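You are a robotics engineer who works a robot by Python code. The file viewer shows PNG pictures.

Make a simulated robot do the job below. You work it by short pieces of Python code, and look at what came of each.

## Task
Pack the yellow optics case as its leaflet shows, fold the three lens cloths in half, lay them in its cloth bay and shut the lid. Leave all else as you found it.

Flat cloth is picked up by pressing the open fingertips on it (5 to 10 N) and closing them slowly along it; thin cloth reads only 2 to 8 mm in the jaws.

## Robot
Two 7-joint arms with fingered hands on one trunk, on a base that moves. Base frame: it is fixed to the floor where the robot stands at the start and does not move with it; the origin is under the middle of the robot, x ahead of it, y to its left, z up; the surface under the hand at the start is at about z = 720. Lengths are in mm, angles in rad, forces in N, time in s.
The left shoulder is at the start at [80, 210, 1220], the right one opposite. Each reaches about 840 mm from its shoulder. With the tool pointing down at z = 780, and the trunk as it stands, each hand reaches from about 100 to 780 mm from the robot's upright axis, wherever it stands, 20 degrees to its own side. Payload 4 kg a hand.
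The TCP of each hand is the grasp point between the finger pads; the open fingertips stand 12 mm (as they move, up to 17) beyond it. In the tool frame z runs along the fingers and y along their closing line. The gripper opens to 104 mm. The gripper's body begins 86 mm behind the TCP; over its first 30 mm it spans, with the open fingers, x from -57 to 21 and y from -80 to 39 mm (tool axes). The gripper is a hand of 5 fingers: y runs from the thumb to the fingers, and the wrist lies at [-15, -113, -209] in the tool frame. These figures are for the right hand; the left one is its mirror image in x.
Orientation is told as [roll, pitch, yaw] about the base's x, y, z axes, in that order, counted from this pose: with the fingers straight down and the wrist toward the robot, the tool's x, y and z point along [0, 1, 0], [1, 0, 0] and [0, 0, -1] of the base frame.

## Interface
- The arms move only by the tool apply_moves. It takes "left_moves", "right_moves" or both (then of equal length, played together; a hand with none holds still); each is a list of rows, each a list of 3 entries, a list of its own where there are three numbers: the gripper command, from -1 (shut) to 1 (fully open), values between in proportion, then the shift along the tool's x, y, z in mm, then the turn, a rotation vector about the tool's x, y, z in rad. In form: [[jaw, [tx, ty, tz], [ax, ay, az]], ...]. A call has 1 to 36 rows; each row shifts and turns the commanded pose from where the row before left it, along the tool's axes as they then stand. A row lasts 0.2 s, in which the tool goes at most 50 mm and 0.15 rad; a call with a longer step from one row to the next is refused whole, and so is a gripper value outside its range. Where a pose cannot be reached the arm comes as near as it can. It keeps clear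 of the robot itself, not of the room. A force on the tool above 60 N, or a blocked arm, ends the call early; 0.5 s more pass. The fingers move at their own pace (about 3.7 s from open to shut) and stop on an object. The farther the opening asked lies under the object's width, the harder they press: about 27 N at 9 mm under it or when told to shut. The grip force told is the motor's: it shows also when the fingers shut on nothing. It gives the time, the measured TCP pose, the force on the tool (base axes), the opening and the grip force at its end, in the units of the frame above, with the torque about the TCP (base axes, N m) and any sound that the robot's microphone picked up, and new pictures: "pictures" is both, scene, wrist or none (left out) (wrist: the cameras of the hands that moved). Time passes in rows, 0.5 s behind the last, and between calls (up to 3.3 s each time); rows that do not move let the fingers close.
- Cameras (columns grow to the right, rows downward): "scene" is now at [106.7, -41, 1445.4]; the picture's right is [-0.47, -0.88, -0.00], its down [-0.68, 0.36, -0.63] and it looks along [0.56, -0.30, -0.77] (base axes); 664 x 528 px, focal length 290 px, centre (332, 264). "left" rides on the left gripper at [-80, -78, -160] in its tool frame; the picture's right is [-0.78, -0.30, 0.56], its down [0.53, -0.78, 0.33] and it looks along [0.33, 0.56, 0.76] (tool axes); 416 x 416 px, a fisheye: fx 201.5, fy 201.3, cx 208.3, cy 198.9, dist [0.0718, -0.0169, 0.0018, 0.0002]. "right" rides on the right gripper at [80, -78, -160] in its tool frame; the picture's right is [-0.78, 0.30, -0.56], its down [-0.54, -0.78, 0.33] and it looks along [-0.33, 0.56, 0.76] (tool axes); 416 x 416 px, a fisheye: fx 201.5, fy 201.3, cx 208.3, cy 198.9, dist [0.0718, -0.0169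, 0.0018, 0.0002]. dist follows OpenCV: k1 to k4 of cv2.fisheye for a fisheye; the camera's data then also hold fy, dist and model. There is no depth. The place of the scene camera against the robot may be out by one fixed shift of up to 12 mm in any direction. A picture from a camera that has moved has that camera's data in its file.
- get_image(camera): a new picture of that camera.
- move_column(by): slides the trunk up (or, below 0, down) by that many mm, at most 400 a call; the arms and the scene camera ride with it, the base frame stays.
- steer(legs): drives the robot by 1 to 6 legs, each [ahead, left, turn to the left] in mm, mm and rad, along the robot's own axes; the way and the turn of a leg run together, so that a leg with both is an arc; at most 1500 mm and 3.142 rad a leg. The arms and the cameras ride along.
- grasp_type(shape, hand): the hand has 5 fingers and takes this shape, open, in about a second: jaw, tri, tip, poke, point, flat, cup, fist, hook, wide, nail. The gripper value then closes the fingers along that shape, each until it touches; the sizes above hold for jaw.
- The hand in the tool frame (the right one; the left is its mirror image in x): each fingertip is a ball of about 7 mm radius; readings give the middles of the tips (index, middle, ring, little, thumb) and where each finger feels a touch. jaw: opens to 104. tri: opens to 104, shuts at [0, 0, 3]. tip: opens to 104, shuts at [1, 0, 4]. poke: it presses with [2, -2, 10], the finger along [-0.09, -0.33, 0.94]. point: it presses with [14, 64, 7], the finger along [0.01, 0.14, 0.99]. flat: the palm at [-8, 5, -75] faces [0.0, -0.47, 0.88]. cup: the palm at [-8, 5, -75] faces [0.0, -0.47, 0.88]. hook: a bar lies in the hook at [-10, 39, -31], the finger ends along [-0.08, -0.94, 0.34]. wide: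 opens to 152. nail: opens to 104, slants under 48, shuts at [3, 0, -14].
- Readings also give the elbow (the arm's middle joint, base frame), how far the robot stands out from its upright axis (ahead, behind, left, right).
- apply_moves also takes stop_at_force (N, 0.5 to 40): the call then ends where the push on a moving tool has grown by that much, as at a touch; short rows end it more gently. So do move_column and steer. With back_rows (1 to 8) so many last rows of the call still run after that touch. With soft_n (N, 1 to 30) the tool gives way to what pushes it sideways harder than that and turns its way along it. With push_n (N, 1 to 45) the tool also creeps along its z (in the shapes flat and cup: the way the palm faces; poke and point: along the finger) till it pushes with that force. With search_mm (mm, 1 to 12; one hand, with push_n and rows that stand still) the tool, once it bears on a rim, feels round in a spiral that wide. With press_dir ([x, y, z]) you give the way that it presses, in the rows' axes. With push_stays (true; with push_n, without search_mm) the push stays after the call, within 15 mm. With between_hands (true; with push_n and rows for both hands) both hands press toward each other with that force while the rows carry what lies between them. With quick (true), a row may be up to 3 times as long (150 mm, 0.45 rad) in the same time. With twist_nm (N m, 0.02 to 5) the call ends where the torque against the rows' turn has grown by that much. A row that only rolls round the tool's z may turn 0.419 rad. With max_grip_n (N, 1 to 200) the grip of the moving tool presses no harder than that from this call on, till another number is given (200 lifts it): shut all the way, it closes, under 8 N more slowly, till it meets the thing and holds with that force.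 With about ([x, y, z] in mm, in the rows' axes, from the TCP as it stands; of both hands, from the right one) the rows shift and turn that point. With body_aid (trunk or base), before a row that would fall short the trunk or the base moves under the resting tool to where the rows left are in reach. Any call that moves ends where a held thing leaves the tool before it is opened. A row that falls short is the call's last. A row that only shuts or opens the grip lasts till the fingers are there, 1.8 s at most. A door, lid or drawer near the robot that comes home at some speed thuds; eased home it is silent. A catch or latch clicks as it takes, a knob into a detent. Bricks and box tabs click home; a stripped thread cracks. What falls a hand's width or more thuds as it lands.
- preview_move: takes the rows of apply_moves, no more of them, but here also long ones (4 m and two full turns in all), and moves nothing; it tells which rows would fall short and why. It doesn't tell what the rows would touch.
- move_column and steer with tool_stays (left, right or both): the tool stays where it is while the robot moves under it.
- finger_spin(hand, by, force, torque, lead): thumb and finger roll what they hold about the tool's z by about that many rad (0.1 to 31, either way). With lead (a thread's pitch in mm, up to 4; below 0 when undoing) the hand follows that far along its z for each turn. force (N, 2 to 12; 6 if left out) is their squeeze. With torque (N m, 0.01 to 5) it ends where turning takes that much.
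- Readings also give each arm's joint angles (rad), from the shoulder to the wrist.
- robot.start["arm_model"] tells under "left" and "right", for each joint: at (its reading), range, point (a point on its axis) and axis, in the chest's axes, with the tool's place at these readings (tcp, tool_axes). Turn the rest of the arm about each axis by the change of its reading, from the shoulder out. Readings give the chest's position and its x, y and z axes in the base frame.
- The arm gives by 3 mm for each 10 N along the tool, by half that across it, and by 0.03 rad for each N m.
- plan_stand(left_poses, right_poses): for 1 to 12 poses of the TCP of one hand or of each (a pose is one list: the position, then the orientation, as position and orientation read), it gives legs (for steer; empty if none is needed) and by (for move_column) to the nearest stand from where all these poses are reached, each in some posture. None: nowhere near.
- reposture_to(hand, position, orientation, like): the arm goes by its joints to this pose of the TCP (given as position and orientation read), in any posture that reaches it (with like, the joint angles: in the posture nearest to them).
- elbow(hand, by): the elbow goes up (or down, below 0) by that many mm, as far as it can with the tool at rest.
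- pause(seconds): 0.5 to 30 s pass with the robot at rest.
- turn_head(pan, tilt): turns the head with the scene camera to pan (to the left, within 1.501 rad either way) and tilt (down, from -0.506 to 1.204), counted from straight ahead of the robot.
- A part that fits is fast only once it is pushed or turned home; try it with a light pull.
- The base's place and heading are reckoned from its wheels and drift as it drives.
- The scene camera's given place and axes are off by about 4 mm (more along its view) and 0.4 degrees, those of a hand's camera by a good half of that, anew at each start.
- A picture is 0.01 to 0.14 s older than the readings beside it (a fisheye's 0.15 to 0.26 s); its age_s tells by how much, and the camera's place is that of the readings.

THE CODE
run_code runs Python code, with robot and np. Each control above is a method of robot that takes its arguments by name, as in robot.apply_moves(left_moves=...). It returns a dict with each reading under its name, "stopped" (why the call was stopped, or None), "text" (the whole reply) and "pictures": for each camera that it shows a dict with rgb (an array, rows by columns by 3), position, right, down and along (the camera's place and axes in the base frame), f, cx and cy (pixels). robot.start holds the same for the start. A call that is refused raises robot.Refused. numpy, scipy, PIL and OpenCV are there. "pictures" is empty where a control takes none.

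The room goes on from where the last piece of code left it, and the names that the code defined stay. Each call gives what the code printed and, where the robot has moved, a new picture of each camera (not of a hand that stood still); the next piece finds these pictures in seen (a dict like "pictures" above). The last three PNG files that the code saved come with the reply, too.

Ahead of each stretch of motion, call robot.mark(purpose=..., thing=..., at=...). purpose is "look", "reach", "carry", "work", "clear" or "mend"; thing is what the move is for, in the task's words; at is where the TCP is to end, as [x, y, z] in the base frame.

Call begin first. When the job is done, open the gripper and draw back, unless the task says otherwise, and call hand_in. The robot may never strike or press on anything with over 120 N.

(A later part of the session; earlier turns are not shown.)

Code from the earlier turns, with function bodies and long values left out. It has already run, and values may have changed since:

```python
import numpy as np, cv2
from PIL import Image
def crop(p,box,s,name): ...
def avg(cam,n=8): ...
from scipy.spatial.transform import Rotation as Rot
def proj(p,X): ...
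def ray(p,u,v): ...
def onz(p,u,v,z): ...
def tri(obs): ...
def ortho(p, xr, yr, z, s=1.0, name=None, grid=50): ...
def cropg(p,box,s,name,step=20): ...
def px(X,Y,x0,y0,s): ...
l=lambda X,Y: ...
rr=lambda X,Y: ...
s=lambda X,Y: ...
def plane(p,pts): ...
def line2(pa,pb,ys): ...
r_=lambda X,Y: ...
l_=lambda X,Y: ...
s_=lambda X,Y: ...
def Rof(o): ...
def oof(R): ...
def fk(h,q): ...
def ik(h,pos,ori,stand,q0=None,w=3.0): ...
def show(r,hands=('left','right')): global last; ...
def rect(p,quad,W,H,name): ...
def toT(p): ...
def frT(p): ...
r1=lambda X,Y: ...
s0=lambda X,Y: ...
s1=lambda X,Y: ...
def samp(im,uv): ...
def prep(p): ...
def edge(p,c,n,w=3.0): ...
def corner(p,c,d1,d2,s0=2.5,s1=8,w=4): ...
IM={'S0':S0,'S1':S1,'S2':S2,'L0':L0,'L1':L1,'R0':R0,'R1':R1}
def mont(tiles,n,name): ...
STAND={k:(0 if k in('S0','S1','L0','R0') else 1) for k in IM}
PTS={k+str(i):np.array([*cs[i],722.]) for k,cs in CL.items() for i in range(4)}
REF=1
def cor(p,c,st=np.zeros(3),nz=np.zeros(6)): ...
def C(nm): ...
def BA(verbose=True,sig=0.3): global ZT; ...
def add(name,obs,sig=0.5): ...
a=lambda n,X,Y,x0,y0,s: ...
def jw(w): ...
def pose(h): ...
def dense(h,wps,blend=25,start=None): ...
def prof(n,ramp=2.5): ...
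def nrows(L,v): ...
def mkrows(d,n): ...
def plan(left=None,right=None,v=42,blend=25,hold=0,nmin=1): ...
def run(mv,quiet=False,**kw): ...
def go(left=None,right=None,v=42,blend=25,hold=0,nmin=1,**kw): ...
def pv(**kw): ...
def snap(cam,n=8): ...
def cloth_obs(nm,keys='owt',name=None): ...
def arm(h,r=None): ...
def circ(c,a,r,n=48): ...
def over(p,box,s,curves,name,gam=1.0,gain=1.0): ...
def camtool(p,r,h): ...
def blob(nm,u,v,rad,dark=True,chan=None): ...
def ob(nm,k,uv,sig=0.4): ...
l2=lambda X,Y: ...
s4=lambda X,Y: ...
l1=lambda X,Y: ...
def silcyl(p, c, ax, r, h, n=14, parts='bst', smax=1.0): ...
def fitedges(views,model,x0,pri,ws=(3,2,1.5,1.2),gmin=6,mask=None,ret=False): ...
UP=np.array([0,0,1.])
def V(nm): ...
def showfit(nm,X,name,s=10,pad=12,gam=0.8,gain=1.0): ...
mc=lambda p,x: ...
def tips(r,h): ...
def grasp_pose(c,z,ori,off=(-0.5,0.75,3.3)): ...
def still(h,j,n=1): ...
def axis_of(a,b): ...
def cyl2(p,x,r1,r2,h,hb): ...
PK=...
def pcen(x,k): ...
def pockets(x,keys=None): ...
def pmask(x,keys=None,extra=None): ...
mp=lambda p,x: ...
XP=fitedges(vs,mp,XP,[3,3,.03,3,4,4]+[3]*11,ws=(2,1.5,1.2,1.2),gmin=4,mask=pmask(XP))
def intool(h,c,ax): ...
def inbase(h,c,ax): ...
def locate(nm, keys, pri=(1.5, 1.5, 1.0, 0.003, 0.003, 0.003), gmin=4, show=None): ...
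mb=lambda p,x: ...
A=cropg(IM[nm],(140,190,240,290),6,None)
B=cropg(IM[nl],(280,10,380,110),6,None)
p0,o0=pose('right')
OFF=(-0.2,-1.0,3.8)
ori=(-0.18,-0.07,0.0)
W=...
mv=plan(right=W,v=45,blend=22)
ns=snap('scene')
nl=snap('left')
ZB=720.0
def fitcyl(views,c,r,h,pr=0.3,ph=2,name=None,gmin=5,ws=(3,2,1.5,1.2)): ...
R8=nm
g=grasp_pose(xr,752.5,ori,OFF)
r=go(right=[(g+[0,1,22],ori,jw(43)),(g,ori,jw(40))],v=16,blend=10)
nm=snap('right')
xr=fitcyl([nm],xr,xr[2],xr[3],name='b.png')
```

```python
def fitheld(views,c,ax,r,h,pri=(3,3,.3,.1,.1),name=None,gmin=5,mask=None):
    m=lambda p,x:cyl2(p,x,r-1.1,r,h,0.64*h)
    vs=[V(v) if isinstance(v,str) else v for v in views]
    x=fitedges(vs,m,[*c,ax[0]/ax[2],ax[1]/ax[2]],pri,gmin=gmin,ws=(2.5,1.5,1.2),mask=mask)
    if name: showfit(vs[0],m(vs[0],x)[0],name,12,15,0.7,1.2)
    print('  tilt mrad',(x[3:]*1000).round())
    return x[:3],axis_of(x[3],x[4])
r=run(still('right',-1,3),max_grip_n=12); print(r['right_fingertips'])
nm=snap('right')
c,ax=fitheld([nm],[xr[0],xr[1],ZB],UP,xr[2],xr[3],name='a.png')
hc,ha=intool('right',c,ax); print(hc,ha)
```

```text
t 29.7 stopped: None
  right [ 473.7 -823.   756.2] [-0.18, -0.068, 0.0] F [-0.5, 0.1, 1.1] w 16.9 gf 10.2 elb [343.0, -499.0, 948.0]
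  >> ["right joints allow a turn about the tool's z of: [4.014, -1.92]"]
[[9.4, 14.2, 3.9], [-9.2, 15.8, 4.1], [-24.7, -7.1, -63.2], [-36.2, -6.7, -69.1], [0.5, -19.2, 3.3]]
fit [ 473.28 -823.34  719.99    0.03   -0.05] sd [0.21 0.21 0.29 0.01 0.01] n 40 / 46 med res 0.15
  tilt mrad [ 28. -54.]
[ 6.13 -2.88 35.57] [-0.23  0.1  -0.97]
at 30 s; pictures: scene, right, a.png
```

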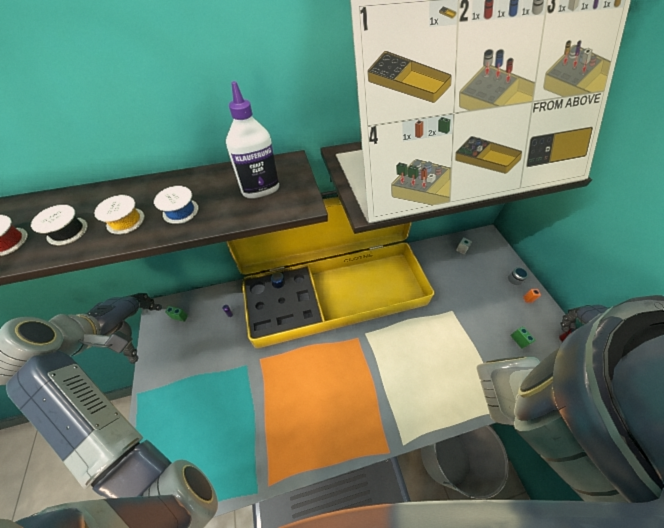

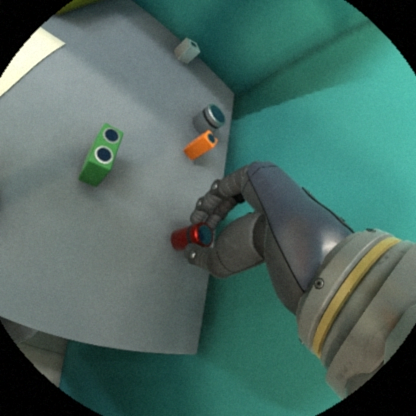

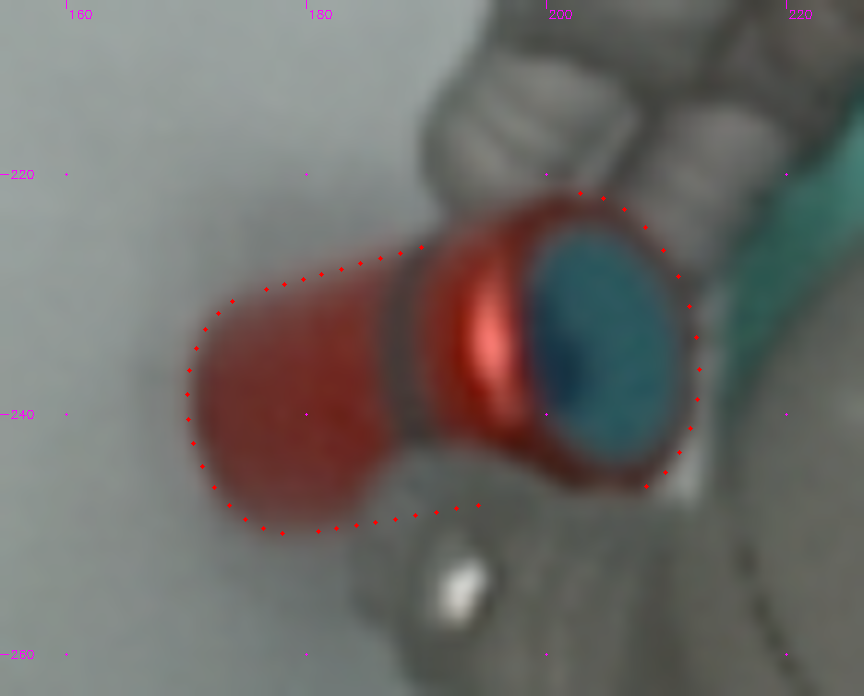

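```python
def upright(ori,ha,k=1.0):
    R=Rof(ori); a=R@ha; v=np.cross(a,UP); return oof(Rot.from_rotvec(k*v).as_matrix()@R)
ori2=upright((-0.18,-0.07,0.2),ha,0.75); pk=pcen(XP,'red')[0]; BIAS=np.array([0.0,-1.3,0])
t=pk+[0,0,11]-Rof(ori2)@hc+BIAS; print(t,ori2.round(3).tolist())
p0,o0=pose('right')
W=[(p0+[0,8,60],o0),((520,-700,826),(-0.18,-0.07,0.04)),((640,-300,828),(-0.2,-0.08,0.17)),(t+[-20,-20,7],ori2),(t,ori2)]
mv=plan(right=W,v=45,blend=36); print(len(mv['right_moves']),robot.preview_move(**mv)['text'])
robot.mark(purpose="carry", thing="red optics part", at=(t-[0,0,28]).tolist())
r=run(mv); print(arm('right')[0][5])
nm=snap('right'); nl=snap('left')
free=[k for k in PK if k not in('blue','red')]
qR,fR=locate(nm,free); qL,fL=locate(nl,[k for k in free if k!='orange'])
c0,a0=inbase('right',hc,ha); c0=fR(c0); print('predicted',c0-pk,a0)
c,ax=fitheld([qR],c0,a0,xr[2],xr[3],gmin=4); print('fit',c-pk)
sil=lambda q,c,ax,r,h:cyl2(q,[*c,ax[0]/ax[2],ax[1]/ax[2]],r-1.1,r,h,0.64*h)[0]
showfit(qR,np.vstack([sil(qR,c0,a0,xr[2],xr[3]),pockets(XP,['red'])[0]]),'a.png',12,15,0.6,1.6)
showfit(qL,np.vstack([sil(qL,c0,a0,xr[2],xr[3]),pockets(XP,['red'])[0]]),'b.png',12,15,0.6,1.6)
```

```text
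[ 711.01 -166.43  815.55] [-0.221, -0.089, 0.203]
19 every row is in reach
right fingertips at the last pose, as now bent (base frame): [[721.0, -155.0, 811.0], [727.0, -172.0, 815.0], [698.0, -179.0, 881.0], [699.0, -188.0, 890.0], [690.0, -169.0, 810.0]]
t 34.1 stopped: None
  right [ 708.9 -164.7  816.1] [-0.223, -0.096, 0.202] F [-0.4, -1.5, -0.7] w 16.9 gf 12.0 elb [376.0, -379.0, 939.0]
  >> ["right joints allow a turn about the tool's z of: [1.745, -2.443]"]
[ 570.93 -159.95 1011.63]
fit [ 0.03 -2.25  0.05  0.   -0.   -0.  ] sd [0.51 0.55 0.32 0.   0.   0.  ] n 44 / 140 med res 0.11
fit [ 0.85 -0.47 -0.14  0.   -0.   -0.  ] sd [0.8  0.67 0.8  0.   0.   0.  ] n 62 / 120 med res 0.09
predicted [-1.98  2.4  11.58] [ 0.   -0.01  1.  ]
fit [ 710.22 -166.32  779.99    0.03    0.01] sd [0.26 0.24 0.3  0.01 0.01] n 42 / 46 med res 0.19
  tilt mrad [33. 12.]
fit [-1.5   0.53 11.6 ]
at 34 s; pictures: scene, right, a.png, b.png
```

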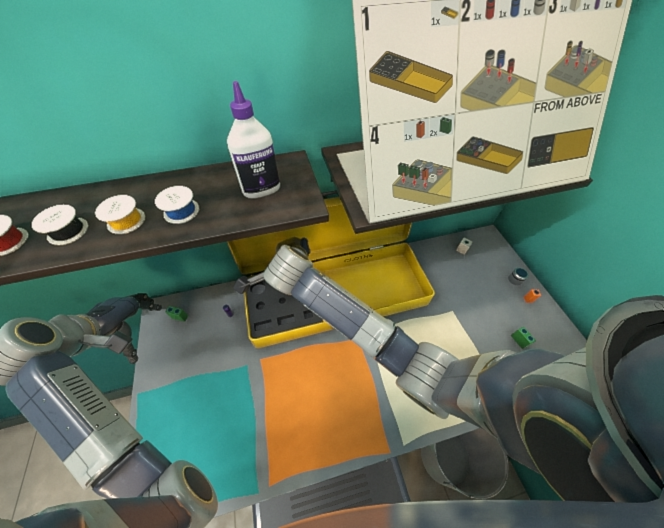

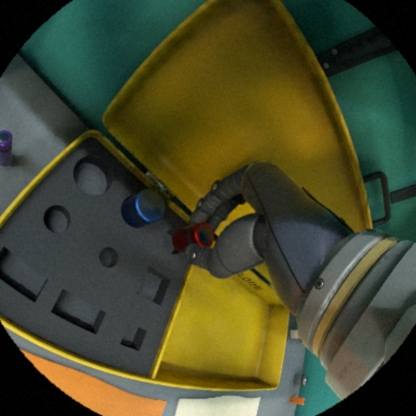

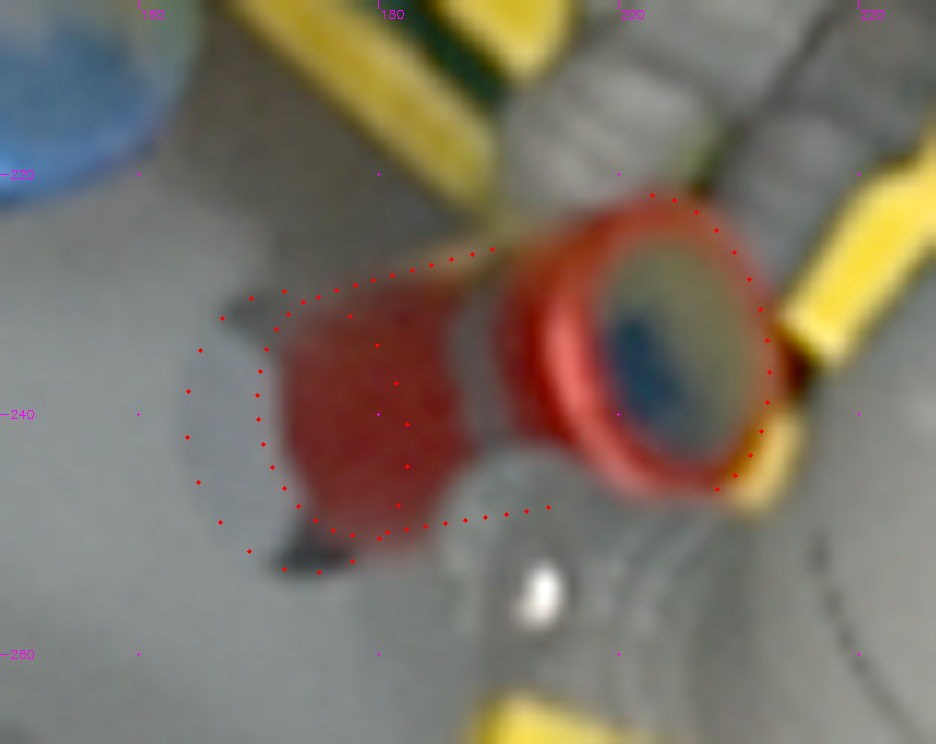

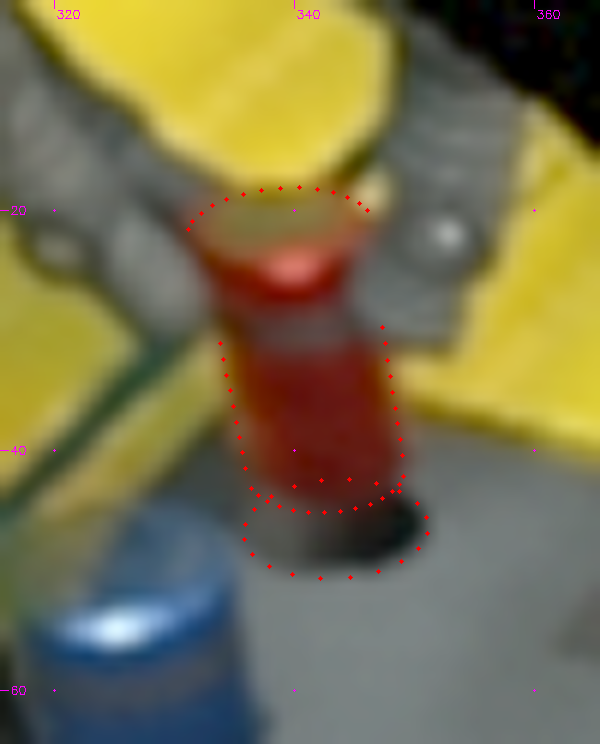

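```python
def insert(h,d,down,thing):
    p0,o0=pose(h)
    robot.mark(purpose="carry", thing=thing, at=(p0+[d[0],d[1],-down+3]).tolist())
    r=go(**{h:[(p0+[d[0],d[1],-5],o0),(p0+[d[0],d[1],-down],o0)]},v=5,blend=0,stop_at_force=5)
    print('went',np.array(r[h+'_position'])-p0); return r
r=insert('right',(1.7,-0.7),31.5,'red optics part')
def both(bR=(140,190,240,290),bL=(290,0,390,100)):
    global nm,nl
    nm=snap('right'); nl=snap('left')
    A=cropg(IM[nm],bR,6,None); B=cropg(IM[nl],bL,6,None); Image.fromarray(np.clip((np.hstack([A,B])/255.)**0.65*255,0,255).astype(np.uint8)).save('a.png')
both()
```

```text
t 35.7 stopped: stopped in row 6 (right hand): the force on the tool changed by as much as was asked; the commanded pose now lies on the row's line, as far along as the tool got
  right [ 710.9 -165.2  803.8] [-0.223, -0.096, 0.204] F [-1.5, -0.2, -0.5] w 17.6 gf 11.9 elb [374.0, -379.0, 938.1]
  >> ["right joints allow a turn about the tool's z of: [1.745, -2.443]", "stopped in row 6 (right hand): the force on the tool changed by as much as was asked; the commanded pose now lies on the row's line, as far along as the tool got"]
went [  2.   -0.5 -12.3]
at 36 s; pictures: scene, right, a.png
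```

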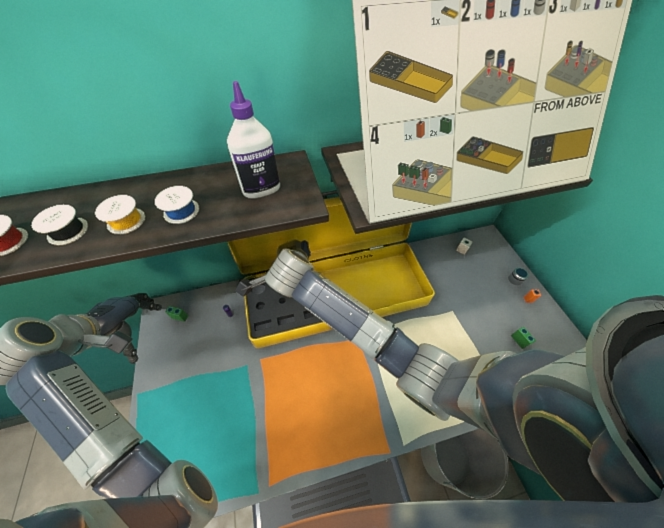

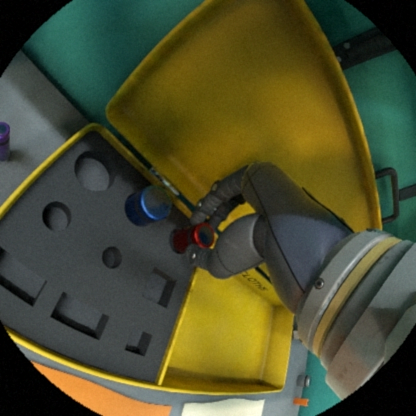

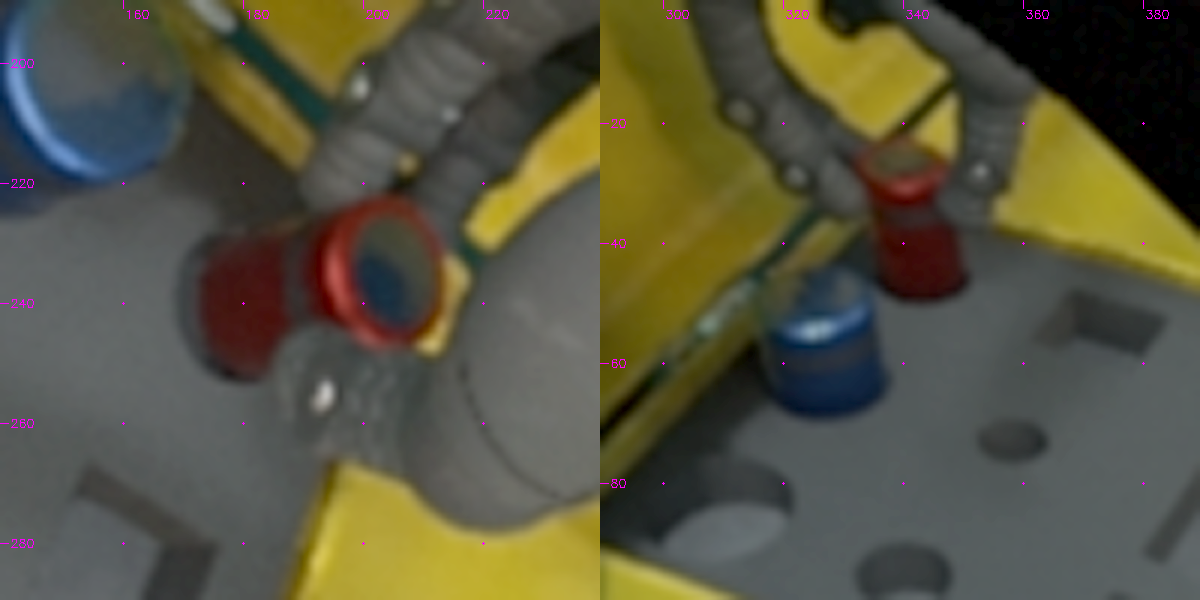

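```python
qR,fR=locate(nm,free); qL,fL=locate(nl,[k for k in free if k!='orange'])
c0,a0=inbase('right',hc,ha); c0=fR(c0); print('predicted',c0-pk,a0)
c,ax=fitheld([qR],[c0[0],c0[1]-2,pk[2]],a0,xr[2],xr[3],gmin=4); print('fit',c-pk)
showfit(qR,np.vstack([sil(qR,c,ax,xr[2],xr[3]),pockets(XP,['red'])[0]]),'a.png',18,8,0.6,1.6)
showfit(qL,np.vstack([sil(qL,c,ax,xr[2],xr[3]),pockets(XP,['red'])[0]]),'b.png',18,8,0.6,1.6)
```

```text
fit [ 0.04 -2.49  1.16  0.01  0.    0.  ] sd [0.45 0.48 0.25 0.   0.   0.  ] n 49 / 140 med res 0.12
fit [ 1.23 -0.54  0.06  0.   -0.   -0.  ] sd [0.8  0.67 0.78 0.   0.   0.  ] n 62 / 120 med res 0.09
predicted [ 0.33  1.18 -1.1 ] [ 0.   -0.01  1.  ]
fit [ 712.12 -168.58  768.38   -0.      0.08] sd [0.28 0.23 0.3  0.01 0.01] n 42 / 46 med res 0.24
  tilt mrad [-4. 75.]
fit [ 0.4  -1.74 -0.01]
at 36 s; pictures: a.png, b.png
```

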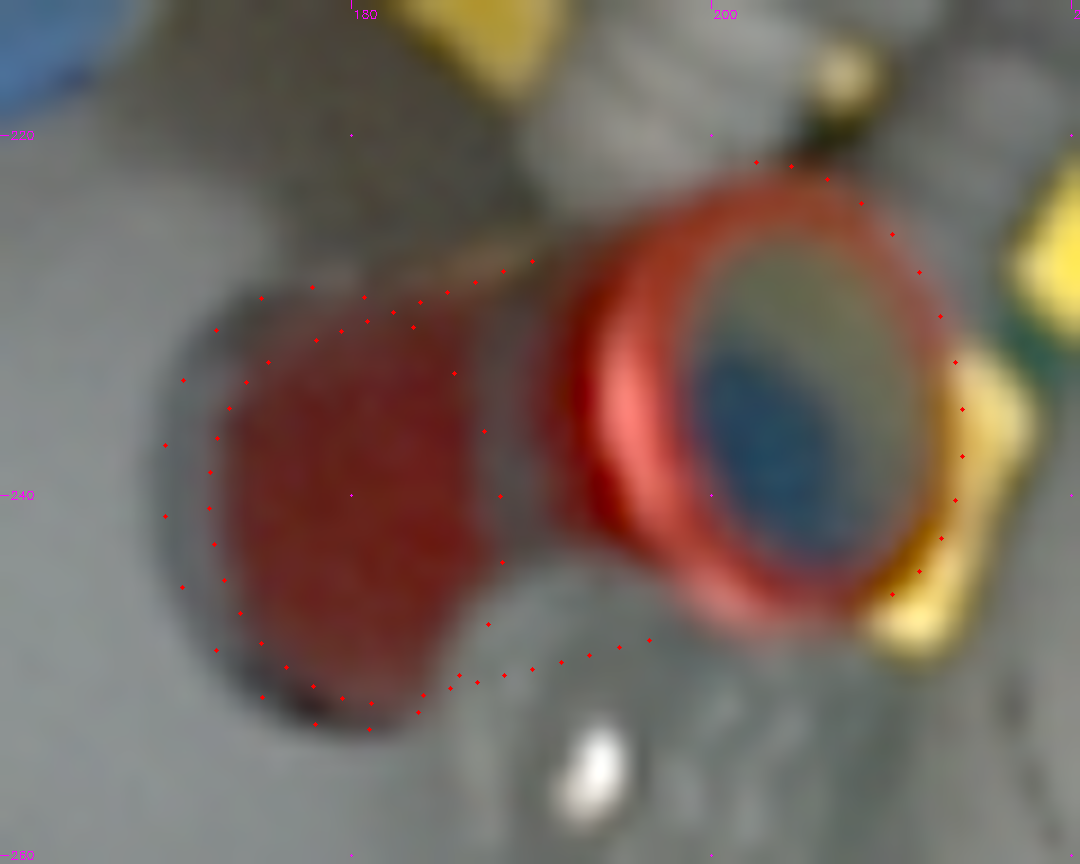

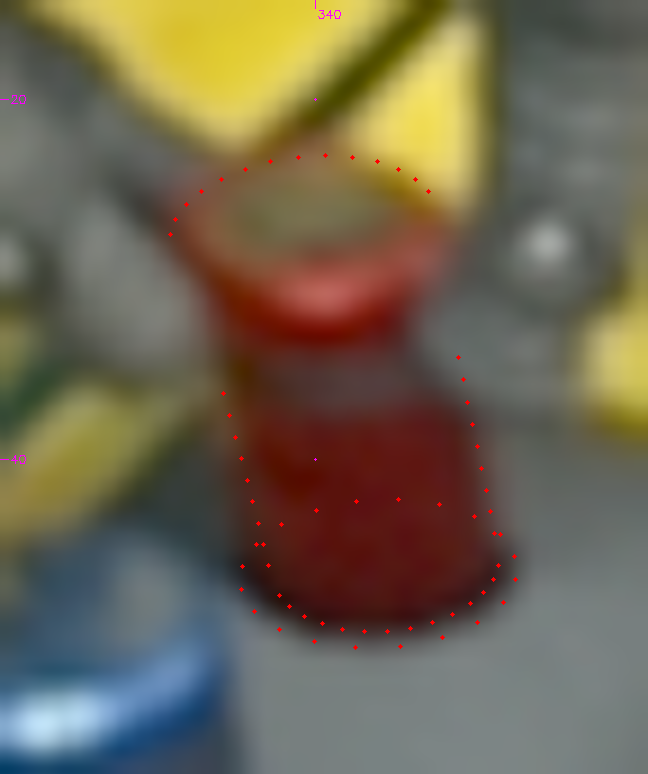

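```python
hc,ha=intool('right',c+(np.array(inbase('right',hc,ha)[0])-c0),ax)
p0,o0=pose('right'); o1=upright(o0,ha,0.5); f0=p0+Rof(o0)@hc
tp=lambda d:f0+np.array(d)-Rof(o1)@hc
robot.mark(purpose="mend", thing="red optics part", at=tp([-0.6,2.1,-17]).tolist())
r=go(right=[(tp([-0.3,1.2,1.0]),o1),(tp([-0.6,2.1,0]),o1),(tp([-0.6,2.1,-19.5]),o1)],v=5,blend=0,stop_at_force=5)
print('foot went',inbase('right',hc,ha)[0]-f0); both()
```

```text
t 38.4 stopped: stopped in row 9 (right hand): the force on the tool changed by as much as was asked; the commanded pose now lies on the row's line, as far along as the tool got
  right [ 710.  -164.8  787.2] [-0.187, -0.099, 0.201] F [-0.8, 0.0, 0.5] w 18.1 gf 11.9 elb [367.0, -382.0, 935.0]
  >> ["right joints allow a turn about the tool's z of: [1.745, -2.443]", "stopped in row 9 (right hand): the force on the tool changed by as much as was asked; the commanded pose now lies on the row's line, as far along as the tool got"]
foot went [ -1.05   1.66 -16.75]
at 38 s; pictures: scene, right, a.png
```

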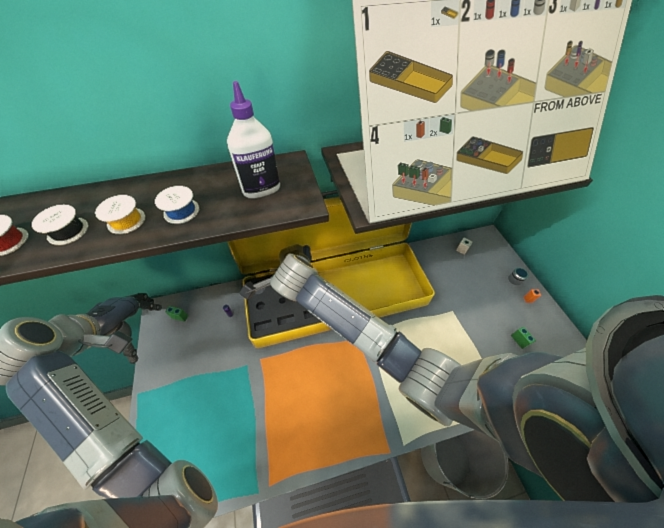

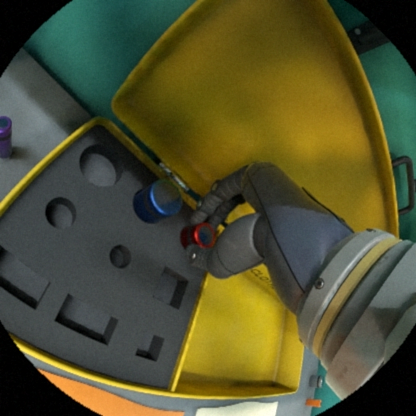

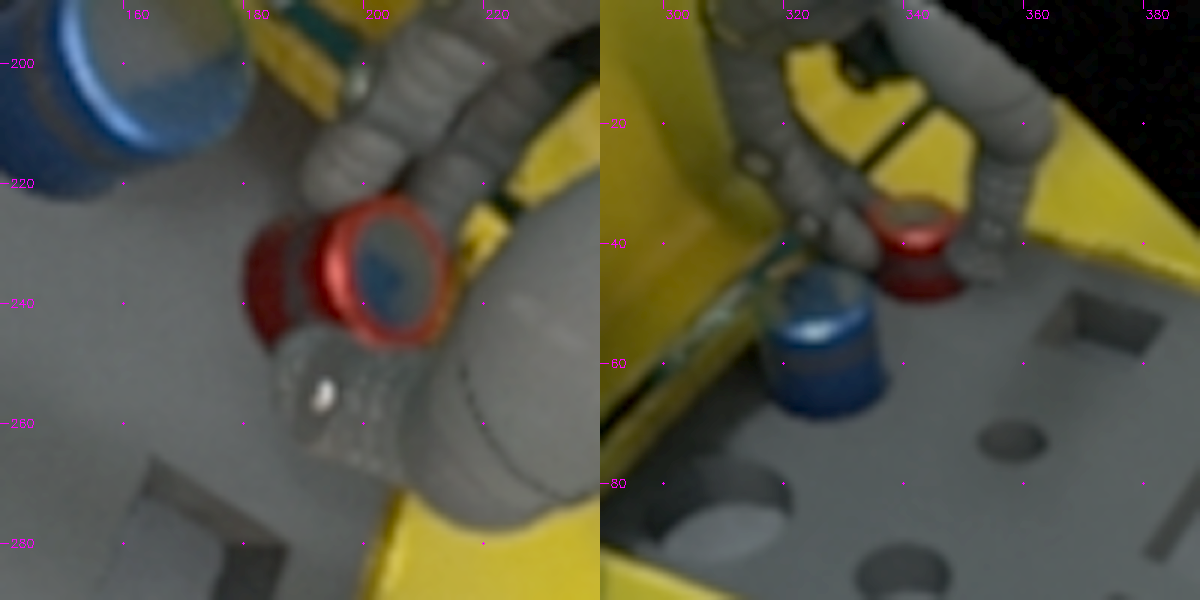

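```python
def avg(cam,n=12):
    ims=[]
    for i in range(n):
        p=robot.get_image(camera=cam)['pictures'][cam]; ims.append(p['rgb'].astype(np.float32))
    q=dict(p); m=np.mean(ims,0); q['rgb']=np.clip(m,0,255).round().astype(np.uint8)
    from scipy.ndimage import spline_filter
    q['_sp']=np.stack([spline_filter(m[...,c].astype(float),3) for c in range(3)],-1)
    return q
def snap(cam,n=14):
    k=cam[0].upper(); i=1+max(int(x[1:]) for x in IM if x[0]==k); nm=k+str(i)
    IM[nm]=avg(cam,n); STAND[nm]=REF; return nm
p0,o0=pose('right')
robot.mark(purpose="clear", thing="red optics part", at=(p0+[0,0,28]).tolist())
r=run(still('right',jw(31),1))
print(R8,ns)
xs=fitcyl([R8,ns],[659,-787],18,40,pr=1,ph=3,name='a.png',gmin=3)
showfit(ns,sil(V(ns),[xs[0],xs[1],ZB],UP,xs[2],xs[3]),'b.png',14,10)
```

```text
t 40.5 stopped: None
  right [ 709.5 -166.   786.3] [-0.187, -0.099, 0.201] F [-1.1, 0.0, 0.6] w 31.2 gf 0.0 elb [365.0, -382.9, 935.0]
  >> ["right joints allow a turn about the tool's z of: [1.745, -2.443]"]
R8 S5
fit [ 657.7  -784.62   18.59   35.83] sd [0.21 0.16 0.14 0.3 ] n 82 / 92 med res 0.23
at 40 s; pictures: scene, right, a.png, b.png
```

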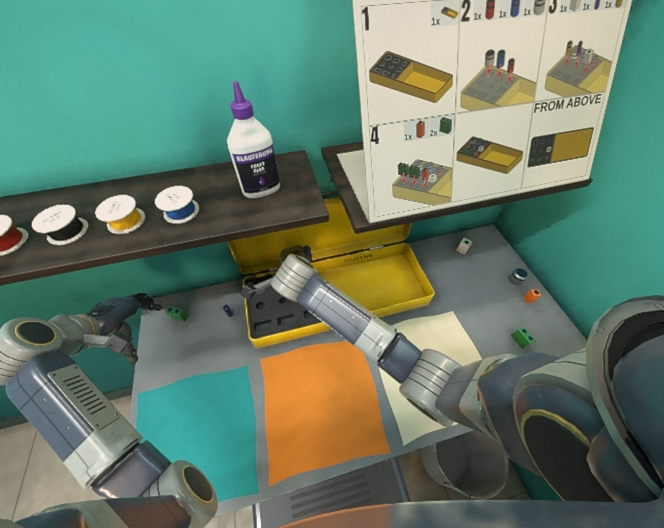

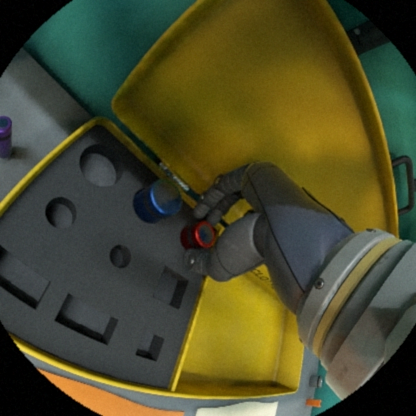

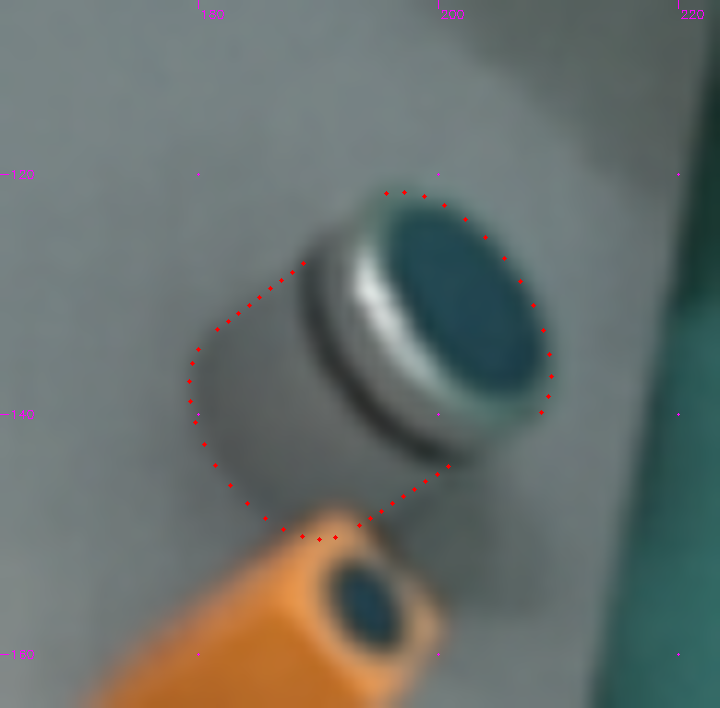

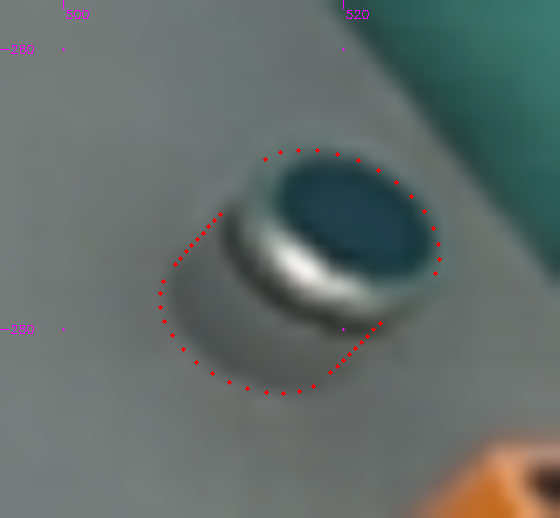

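```python
CY=XP[2]; CO=np.array([XP[0],XP[1],0]); CU=np.array([np.cos(CY),np.sin(CY),0]); CV=np.array([-np.sin(CY),np.cos(CY),0])
def toC(p): d=np.asarray(p,float)-CO; return np.stack([d@CU,d@CV,d[...,2]],-1)
def frC(p): p=np.asarray(p,float); return CO+p[...,:1]*CU+p[...,1:2]*CV+p[...,2:3]*UP
q7,_=locate('R7',[k for k in PK if k not in('blue','red')],gmin=2.5)
for k in ('lidTL','lidTR','divF'): print(k,toC(PTS[k]))
over(q7,(100,110,230,260),8,[],'a.png',0.6,1.4)
over('L2',(230,0,360,120),9,[],'b.png',0.6,1.4)
over('R1',(120,80,260,210),8,[],'c.png',0.7,1.2)
```

```text
fit [ 0.21 -2.1   0.39  0.01  0.    0.  ] sd [0.49 0.4  0.28 0.   0.   0.  ] n 61 / 140 med res 0.12
lidTL [ 99.74  89.36 962.03]
lidTR [ 104.52 -383.84  961.82]
divF [-85.47 -89.9  772.  ]
at 40 s; pictures: a.png, b.png, c.png
```

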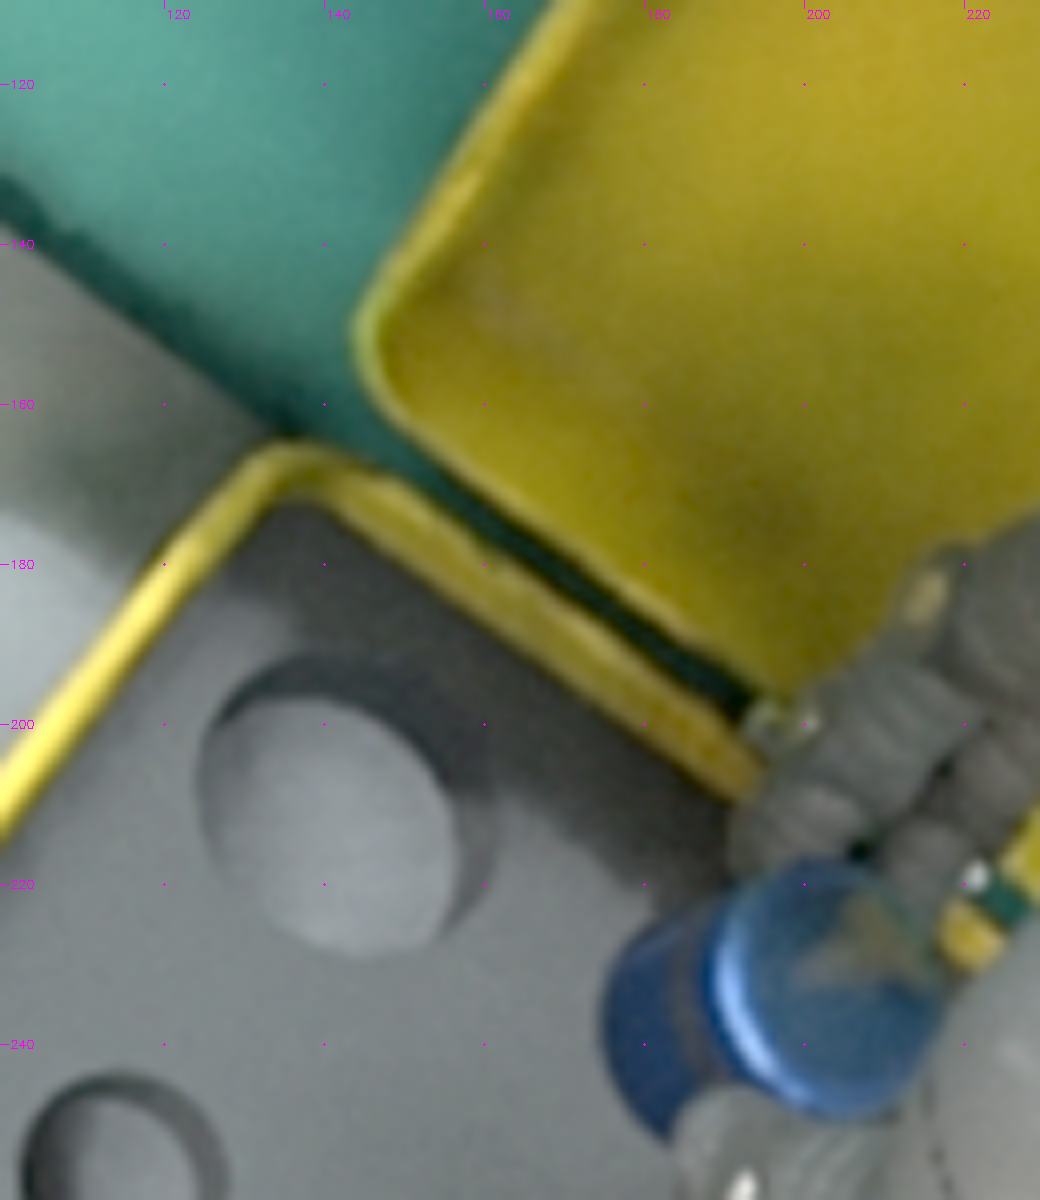

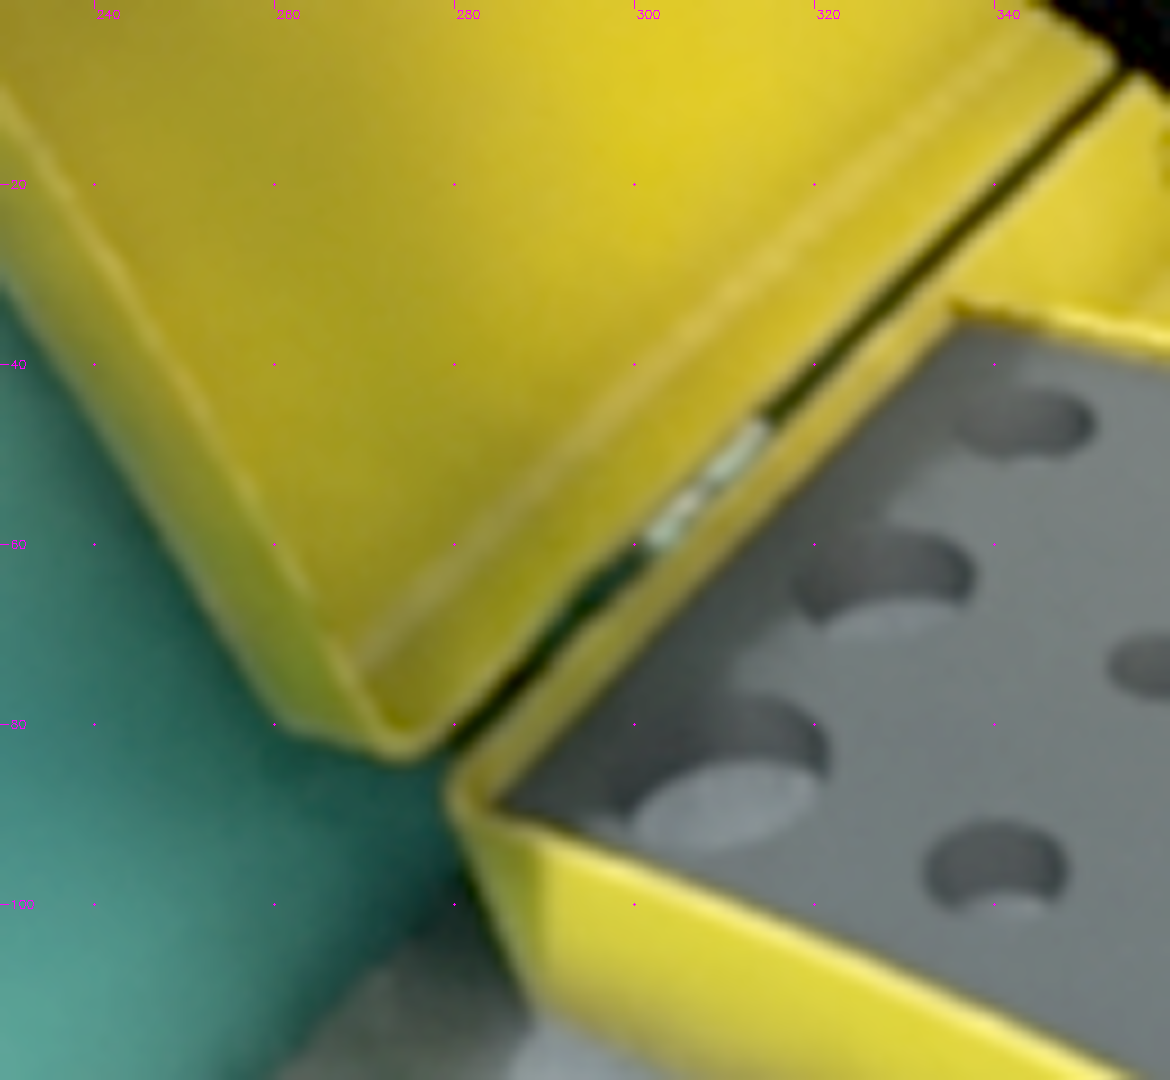

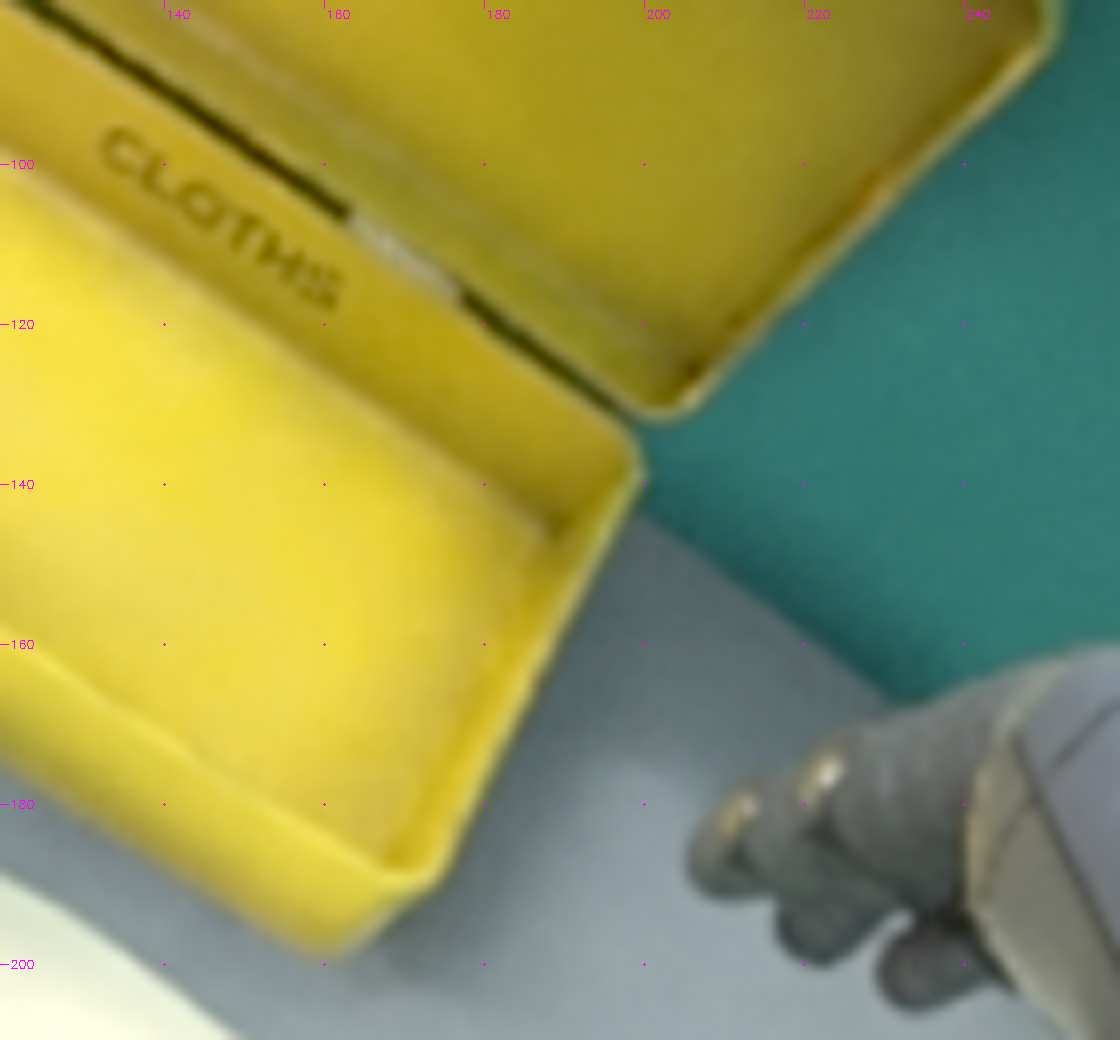

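```python
q2,_=locate('L2',[k for k in PK if k!='orange'],gmin=2.5)
def lineC(obs):
    # line parallel to the case's long axis: returns (u,z)
    A=[];b=[]
    for p,u,v in obs:
        d=ray(p,u,v); n=np.cross(d,CV); n/=np.linalg.norm(n); A.append([n@CU,n[2]]); b.append(n@(p['position']-CO))
    return np.linalg.lstsq(np.array(A),np.array(b),rcond=None)[0]
a7=lambda X,Y:(q7,)+px(X,Y,100,110,8); a2=lambda X,Y:(q2,)+px(X,Y,230,0,9); a1=lambda X,Y:(V('R1'),)+px(X,Y,120,80,8)
print('foam/back wall',lineC([a7(500,635),a7(700,778),a2(700,585),a2(900,370)]))
print('rim back outer',lineC([a7(500,548),a7(700,695),a2(560,657),a2(950,250),a1(250,163),a1(550,375)]))
print('lid low edge',lineC([a7(500,513),a7(700,655),a2(520,662),a2(950,222),a1(250,142),a1(550,355)]))
print('bay floor back',lineC([a1(100,230),a1(500,500),(V('S4'),)+px(1000,193,230,250,10),(V('L1'),)+px(800,85,150,120,8)]))
print('lid corner',toC(tri([a7(362,335),a2(395,755)])[0]),'lid back corner',toC(onz(*a2(285,725),780)))
print('case FR rim',toC(onz(*a1(415,882),775)),'BR',toC(onz(*a1(640,455),775)),'foot FR',toC(onz(*a1(335,955),720)))
```

```text
fit [-0.35 -0.03  0.22  0.   -0.   -0.  ] sd [0.63 0.6  0.74 0.   0.   0.  ] n 94 / 160 med res 0.07
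foam/back wall [ 84.02 772.5 ]
rim back outer [ 92.84 776.35]
lid low edge [ 93.   782.51]
bay floor back [ 98.85 712.51]
lid corner [ 96.97  90.02 786.47] lid back corner [130.15  86.32 780.  ]
case FR rim [ -87.01 -383.16  775.  ] BR [  88.94 -385.24  775.  ] foot FR [ -85.93 -383.74  720.  ]
at 40 s; pictures: none, as the robot has not moved
```

```python
OFF=(-0.1,-1.2,3.8)
ori=(-0.05,-0.08,-0.3); g=grasp_pose([658,-786],750.5,ori,OFF); print(g)
p0,o0=pose('right')
W=[(p0+[0,0,28],o0,jw(31)),((675,-230,820),(-0.15,-0.09,0.17),jw(42)),((640,-640,818),(-0.06,-0.08,-0.22),jw(54)),(g+[2,10,42],ori,jw(54))]
mv=plan(right=W,v=45,blend=22); print(len(mv['right_moves']),robot.preview_move(**mv)['text'])
robot.mark(purpose="reach", thing="silver optics part", at=g.tolist())
r=run(mv); print(arm('right')[0][5])
nm=snap('right'); nl=snap('left')
xs=fitcyl([nm],xs,18.2,37,pr=0.5,ph=3,name='a.png',gmin=3)
cropg(IM[nl],(280,0,400,120),6,'b.png')
```

```text
[ 658.94 -785.99  754.37]
17 every row is in reach
right fingertips at the last pose, as now bent (base frame): [[687.0, -774.0, 794.0], [681.0, -790.0, 795.0], [643.0, -793.0, 853.0], [640.0, -803.0, 859.0], [639.0, -769.0, 792.0]]
t 45.0 stopped: None
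  right [ 662.3 -775.4  796. ] [-0.047, -0.082, -0.297] F [-0.6, 0.0, -1.1] w 52.8 gf 0.0 elb [370.0, -493.0, 955.0]
  >> ["right joints allow a turn about the tool's z of: [2.269, -1.047]"]
[ 534.72 -742.04  997.21]
fit [ 656.66 -779.81   15.05   43.5 ] sd [0.16 0.26 0.17 0.63] n 43 / 46 med res 0.19
at 45 s; pictures: scene, right, a.png, b.png
```

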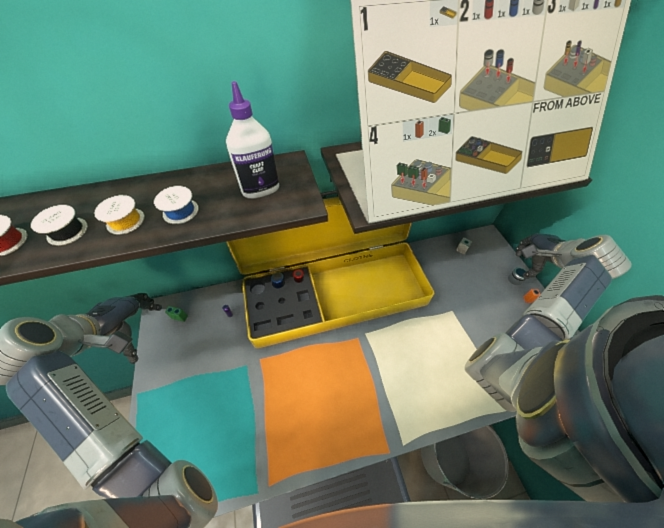

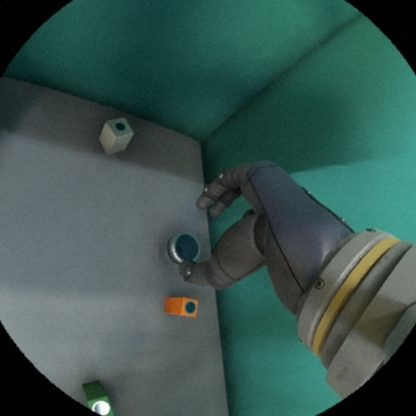

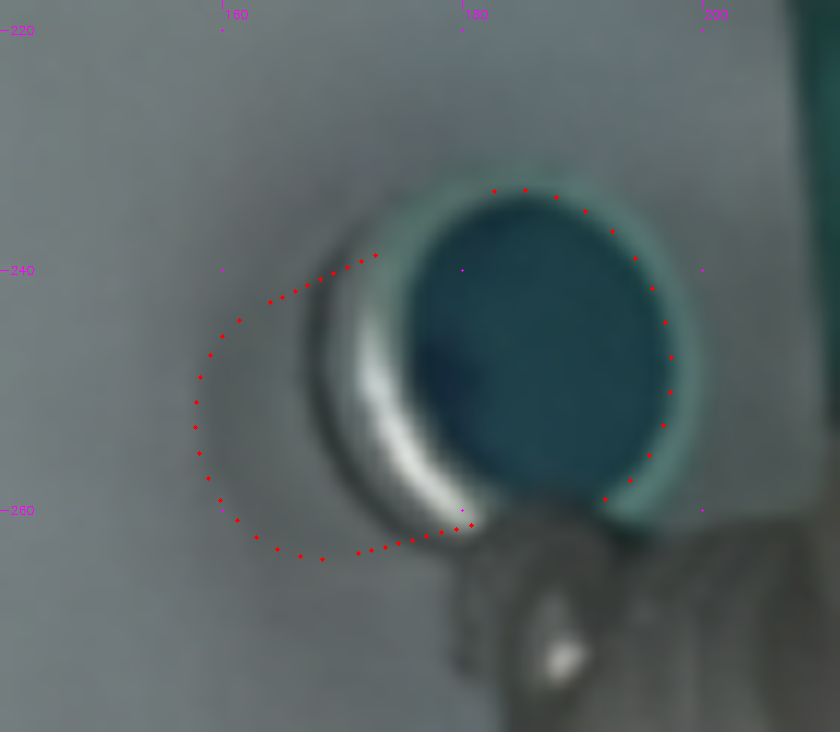

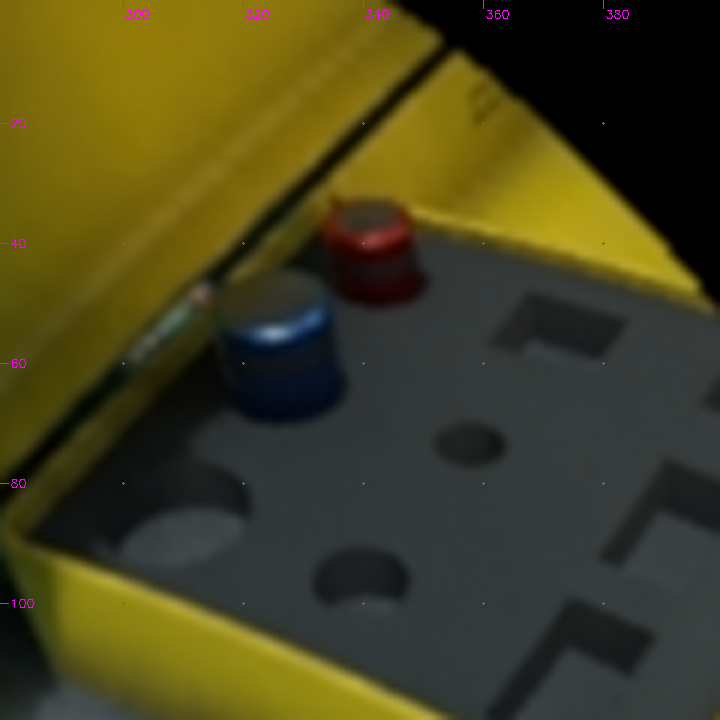

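```python
def lensm(c,ax,r,n=24):
    X=circ(c,ax,r,n)[:-1]; return X,np.cross(ax,X-c)/r
def fitlens(views,c,r,pri=(4,4,4,2),name=None,ws=(3,2,1.5,1.2)):
    vs=[V(v) if isinstance(v,str) else v for v in views]; m=lambda p,x:lensm(x[:3],UP,x[3])
    x=fitedges(vs,m,[*c,r],pri,gmin=8,ws=ws)
    if name: showfit(vs[0],m(vs[0],x)[0],name,12,20)
    return x
Rs_=nm
ls=fitlens([nm,R8,'S5'],[658,-786,758],14.5,name='a.png')
ls1=fitlens([nm],ls[:3],ls[3],pri=(4,4,.01,.5))
showfit(nm,sil(V(nm),[ls1[0],ls1[1],ZB],UP,18,ls[2]-ZB),'b.png',12,15)
```

```text
fit [ 657.83 -784.01  758.18   15.43] sd [0.26 0.2  0.26 0.11] n 70 / 72 med res 0.28
fit [ 658.19 -783.66  758.18   15.17] sd [0.18 0.13 0.01 0.12] n 23 / 24 med res 0.15
at 45 s; pictures: a.png, b.png
```

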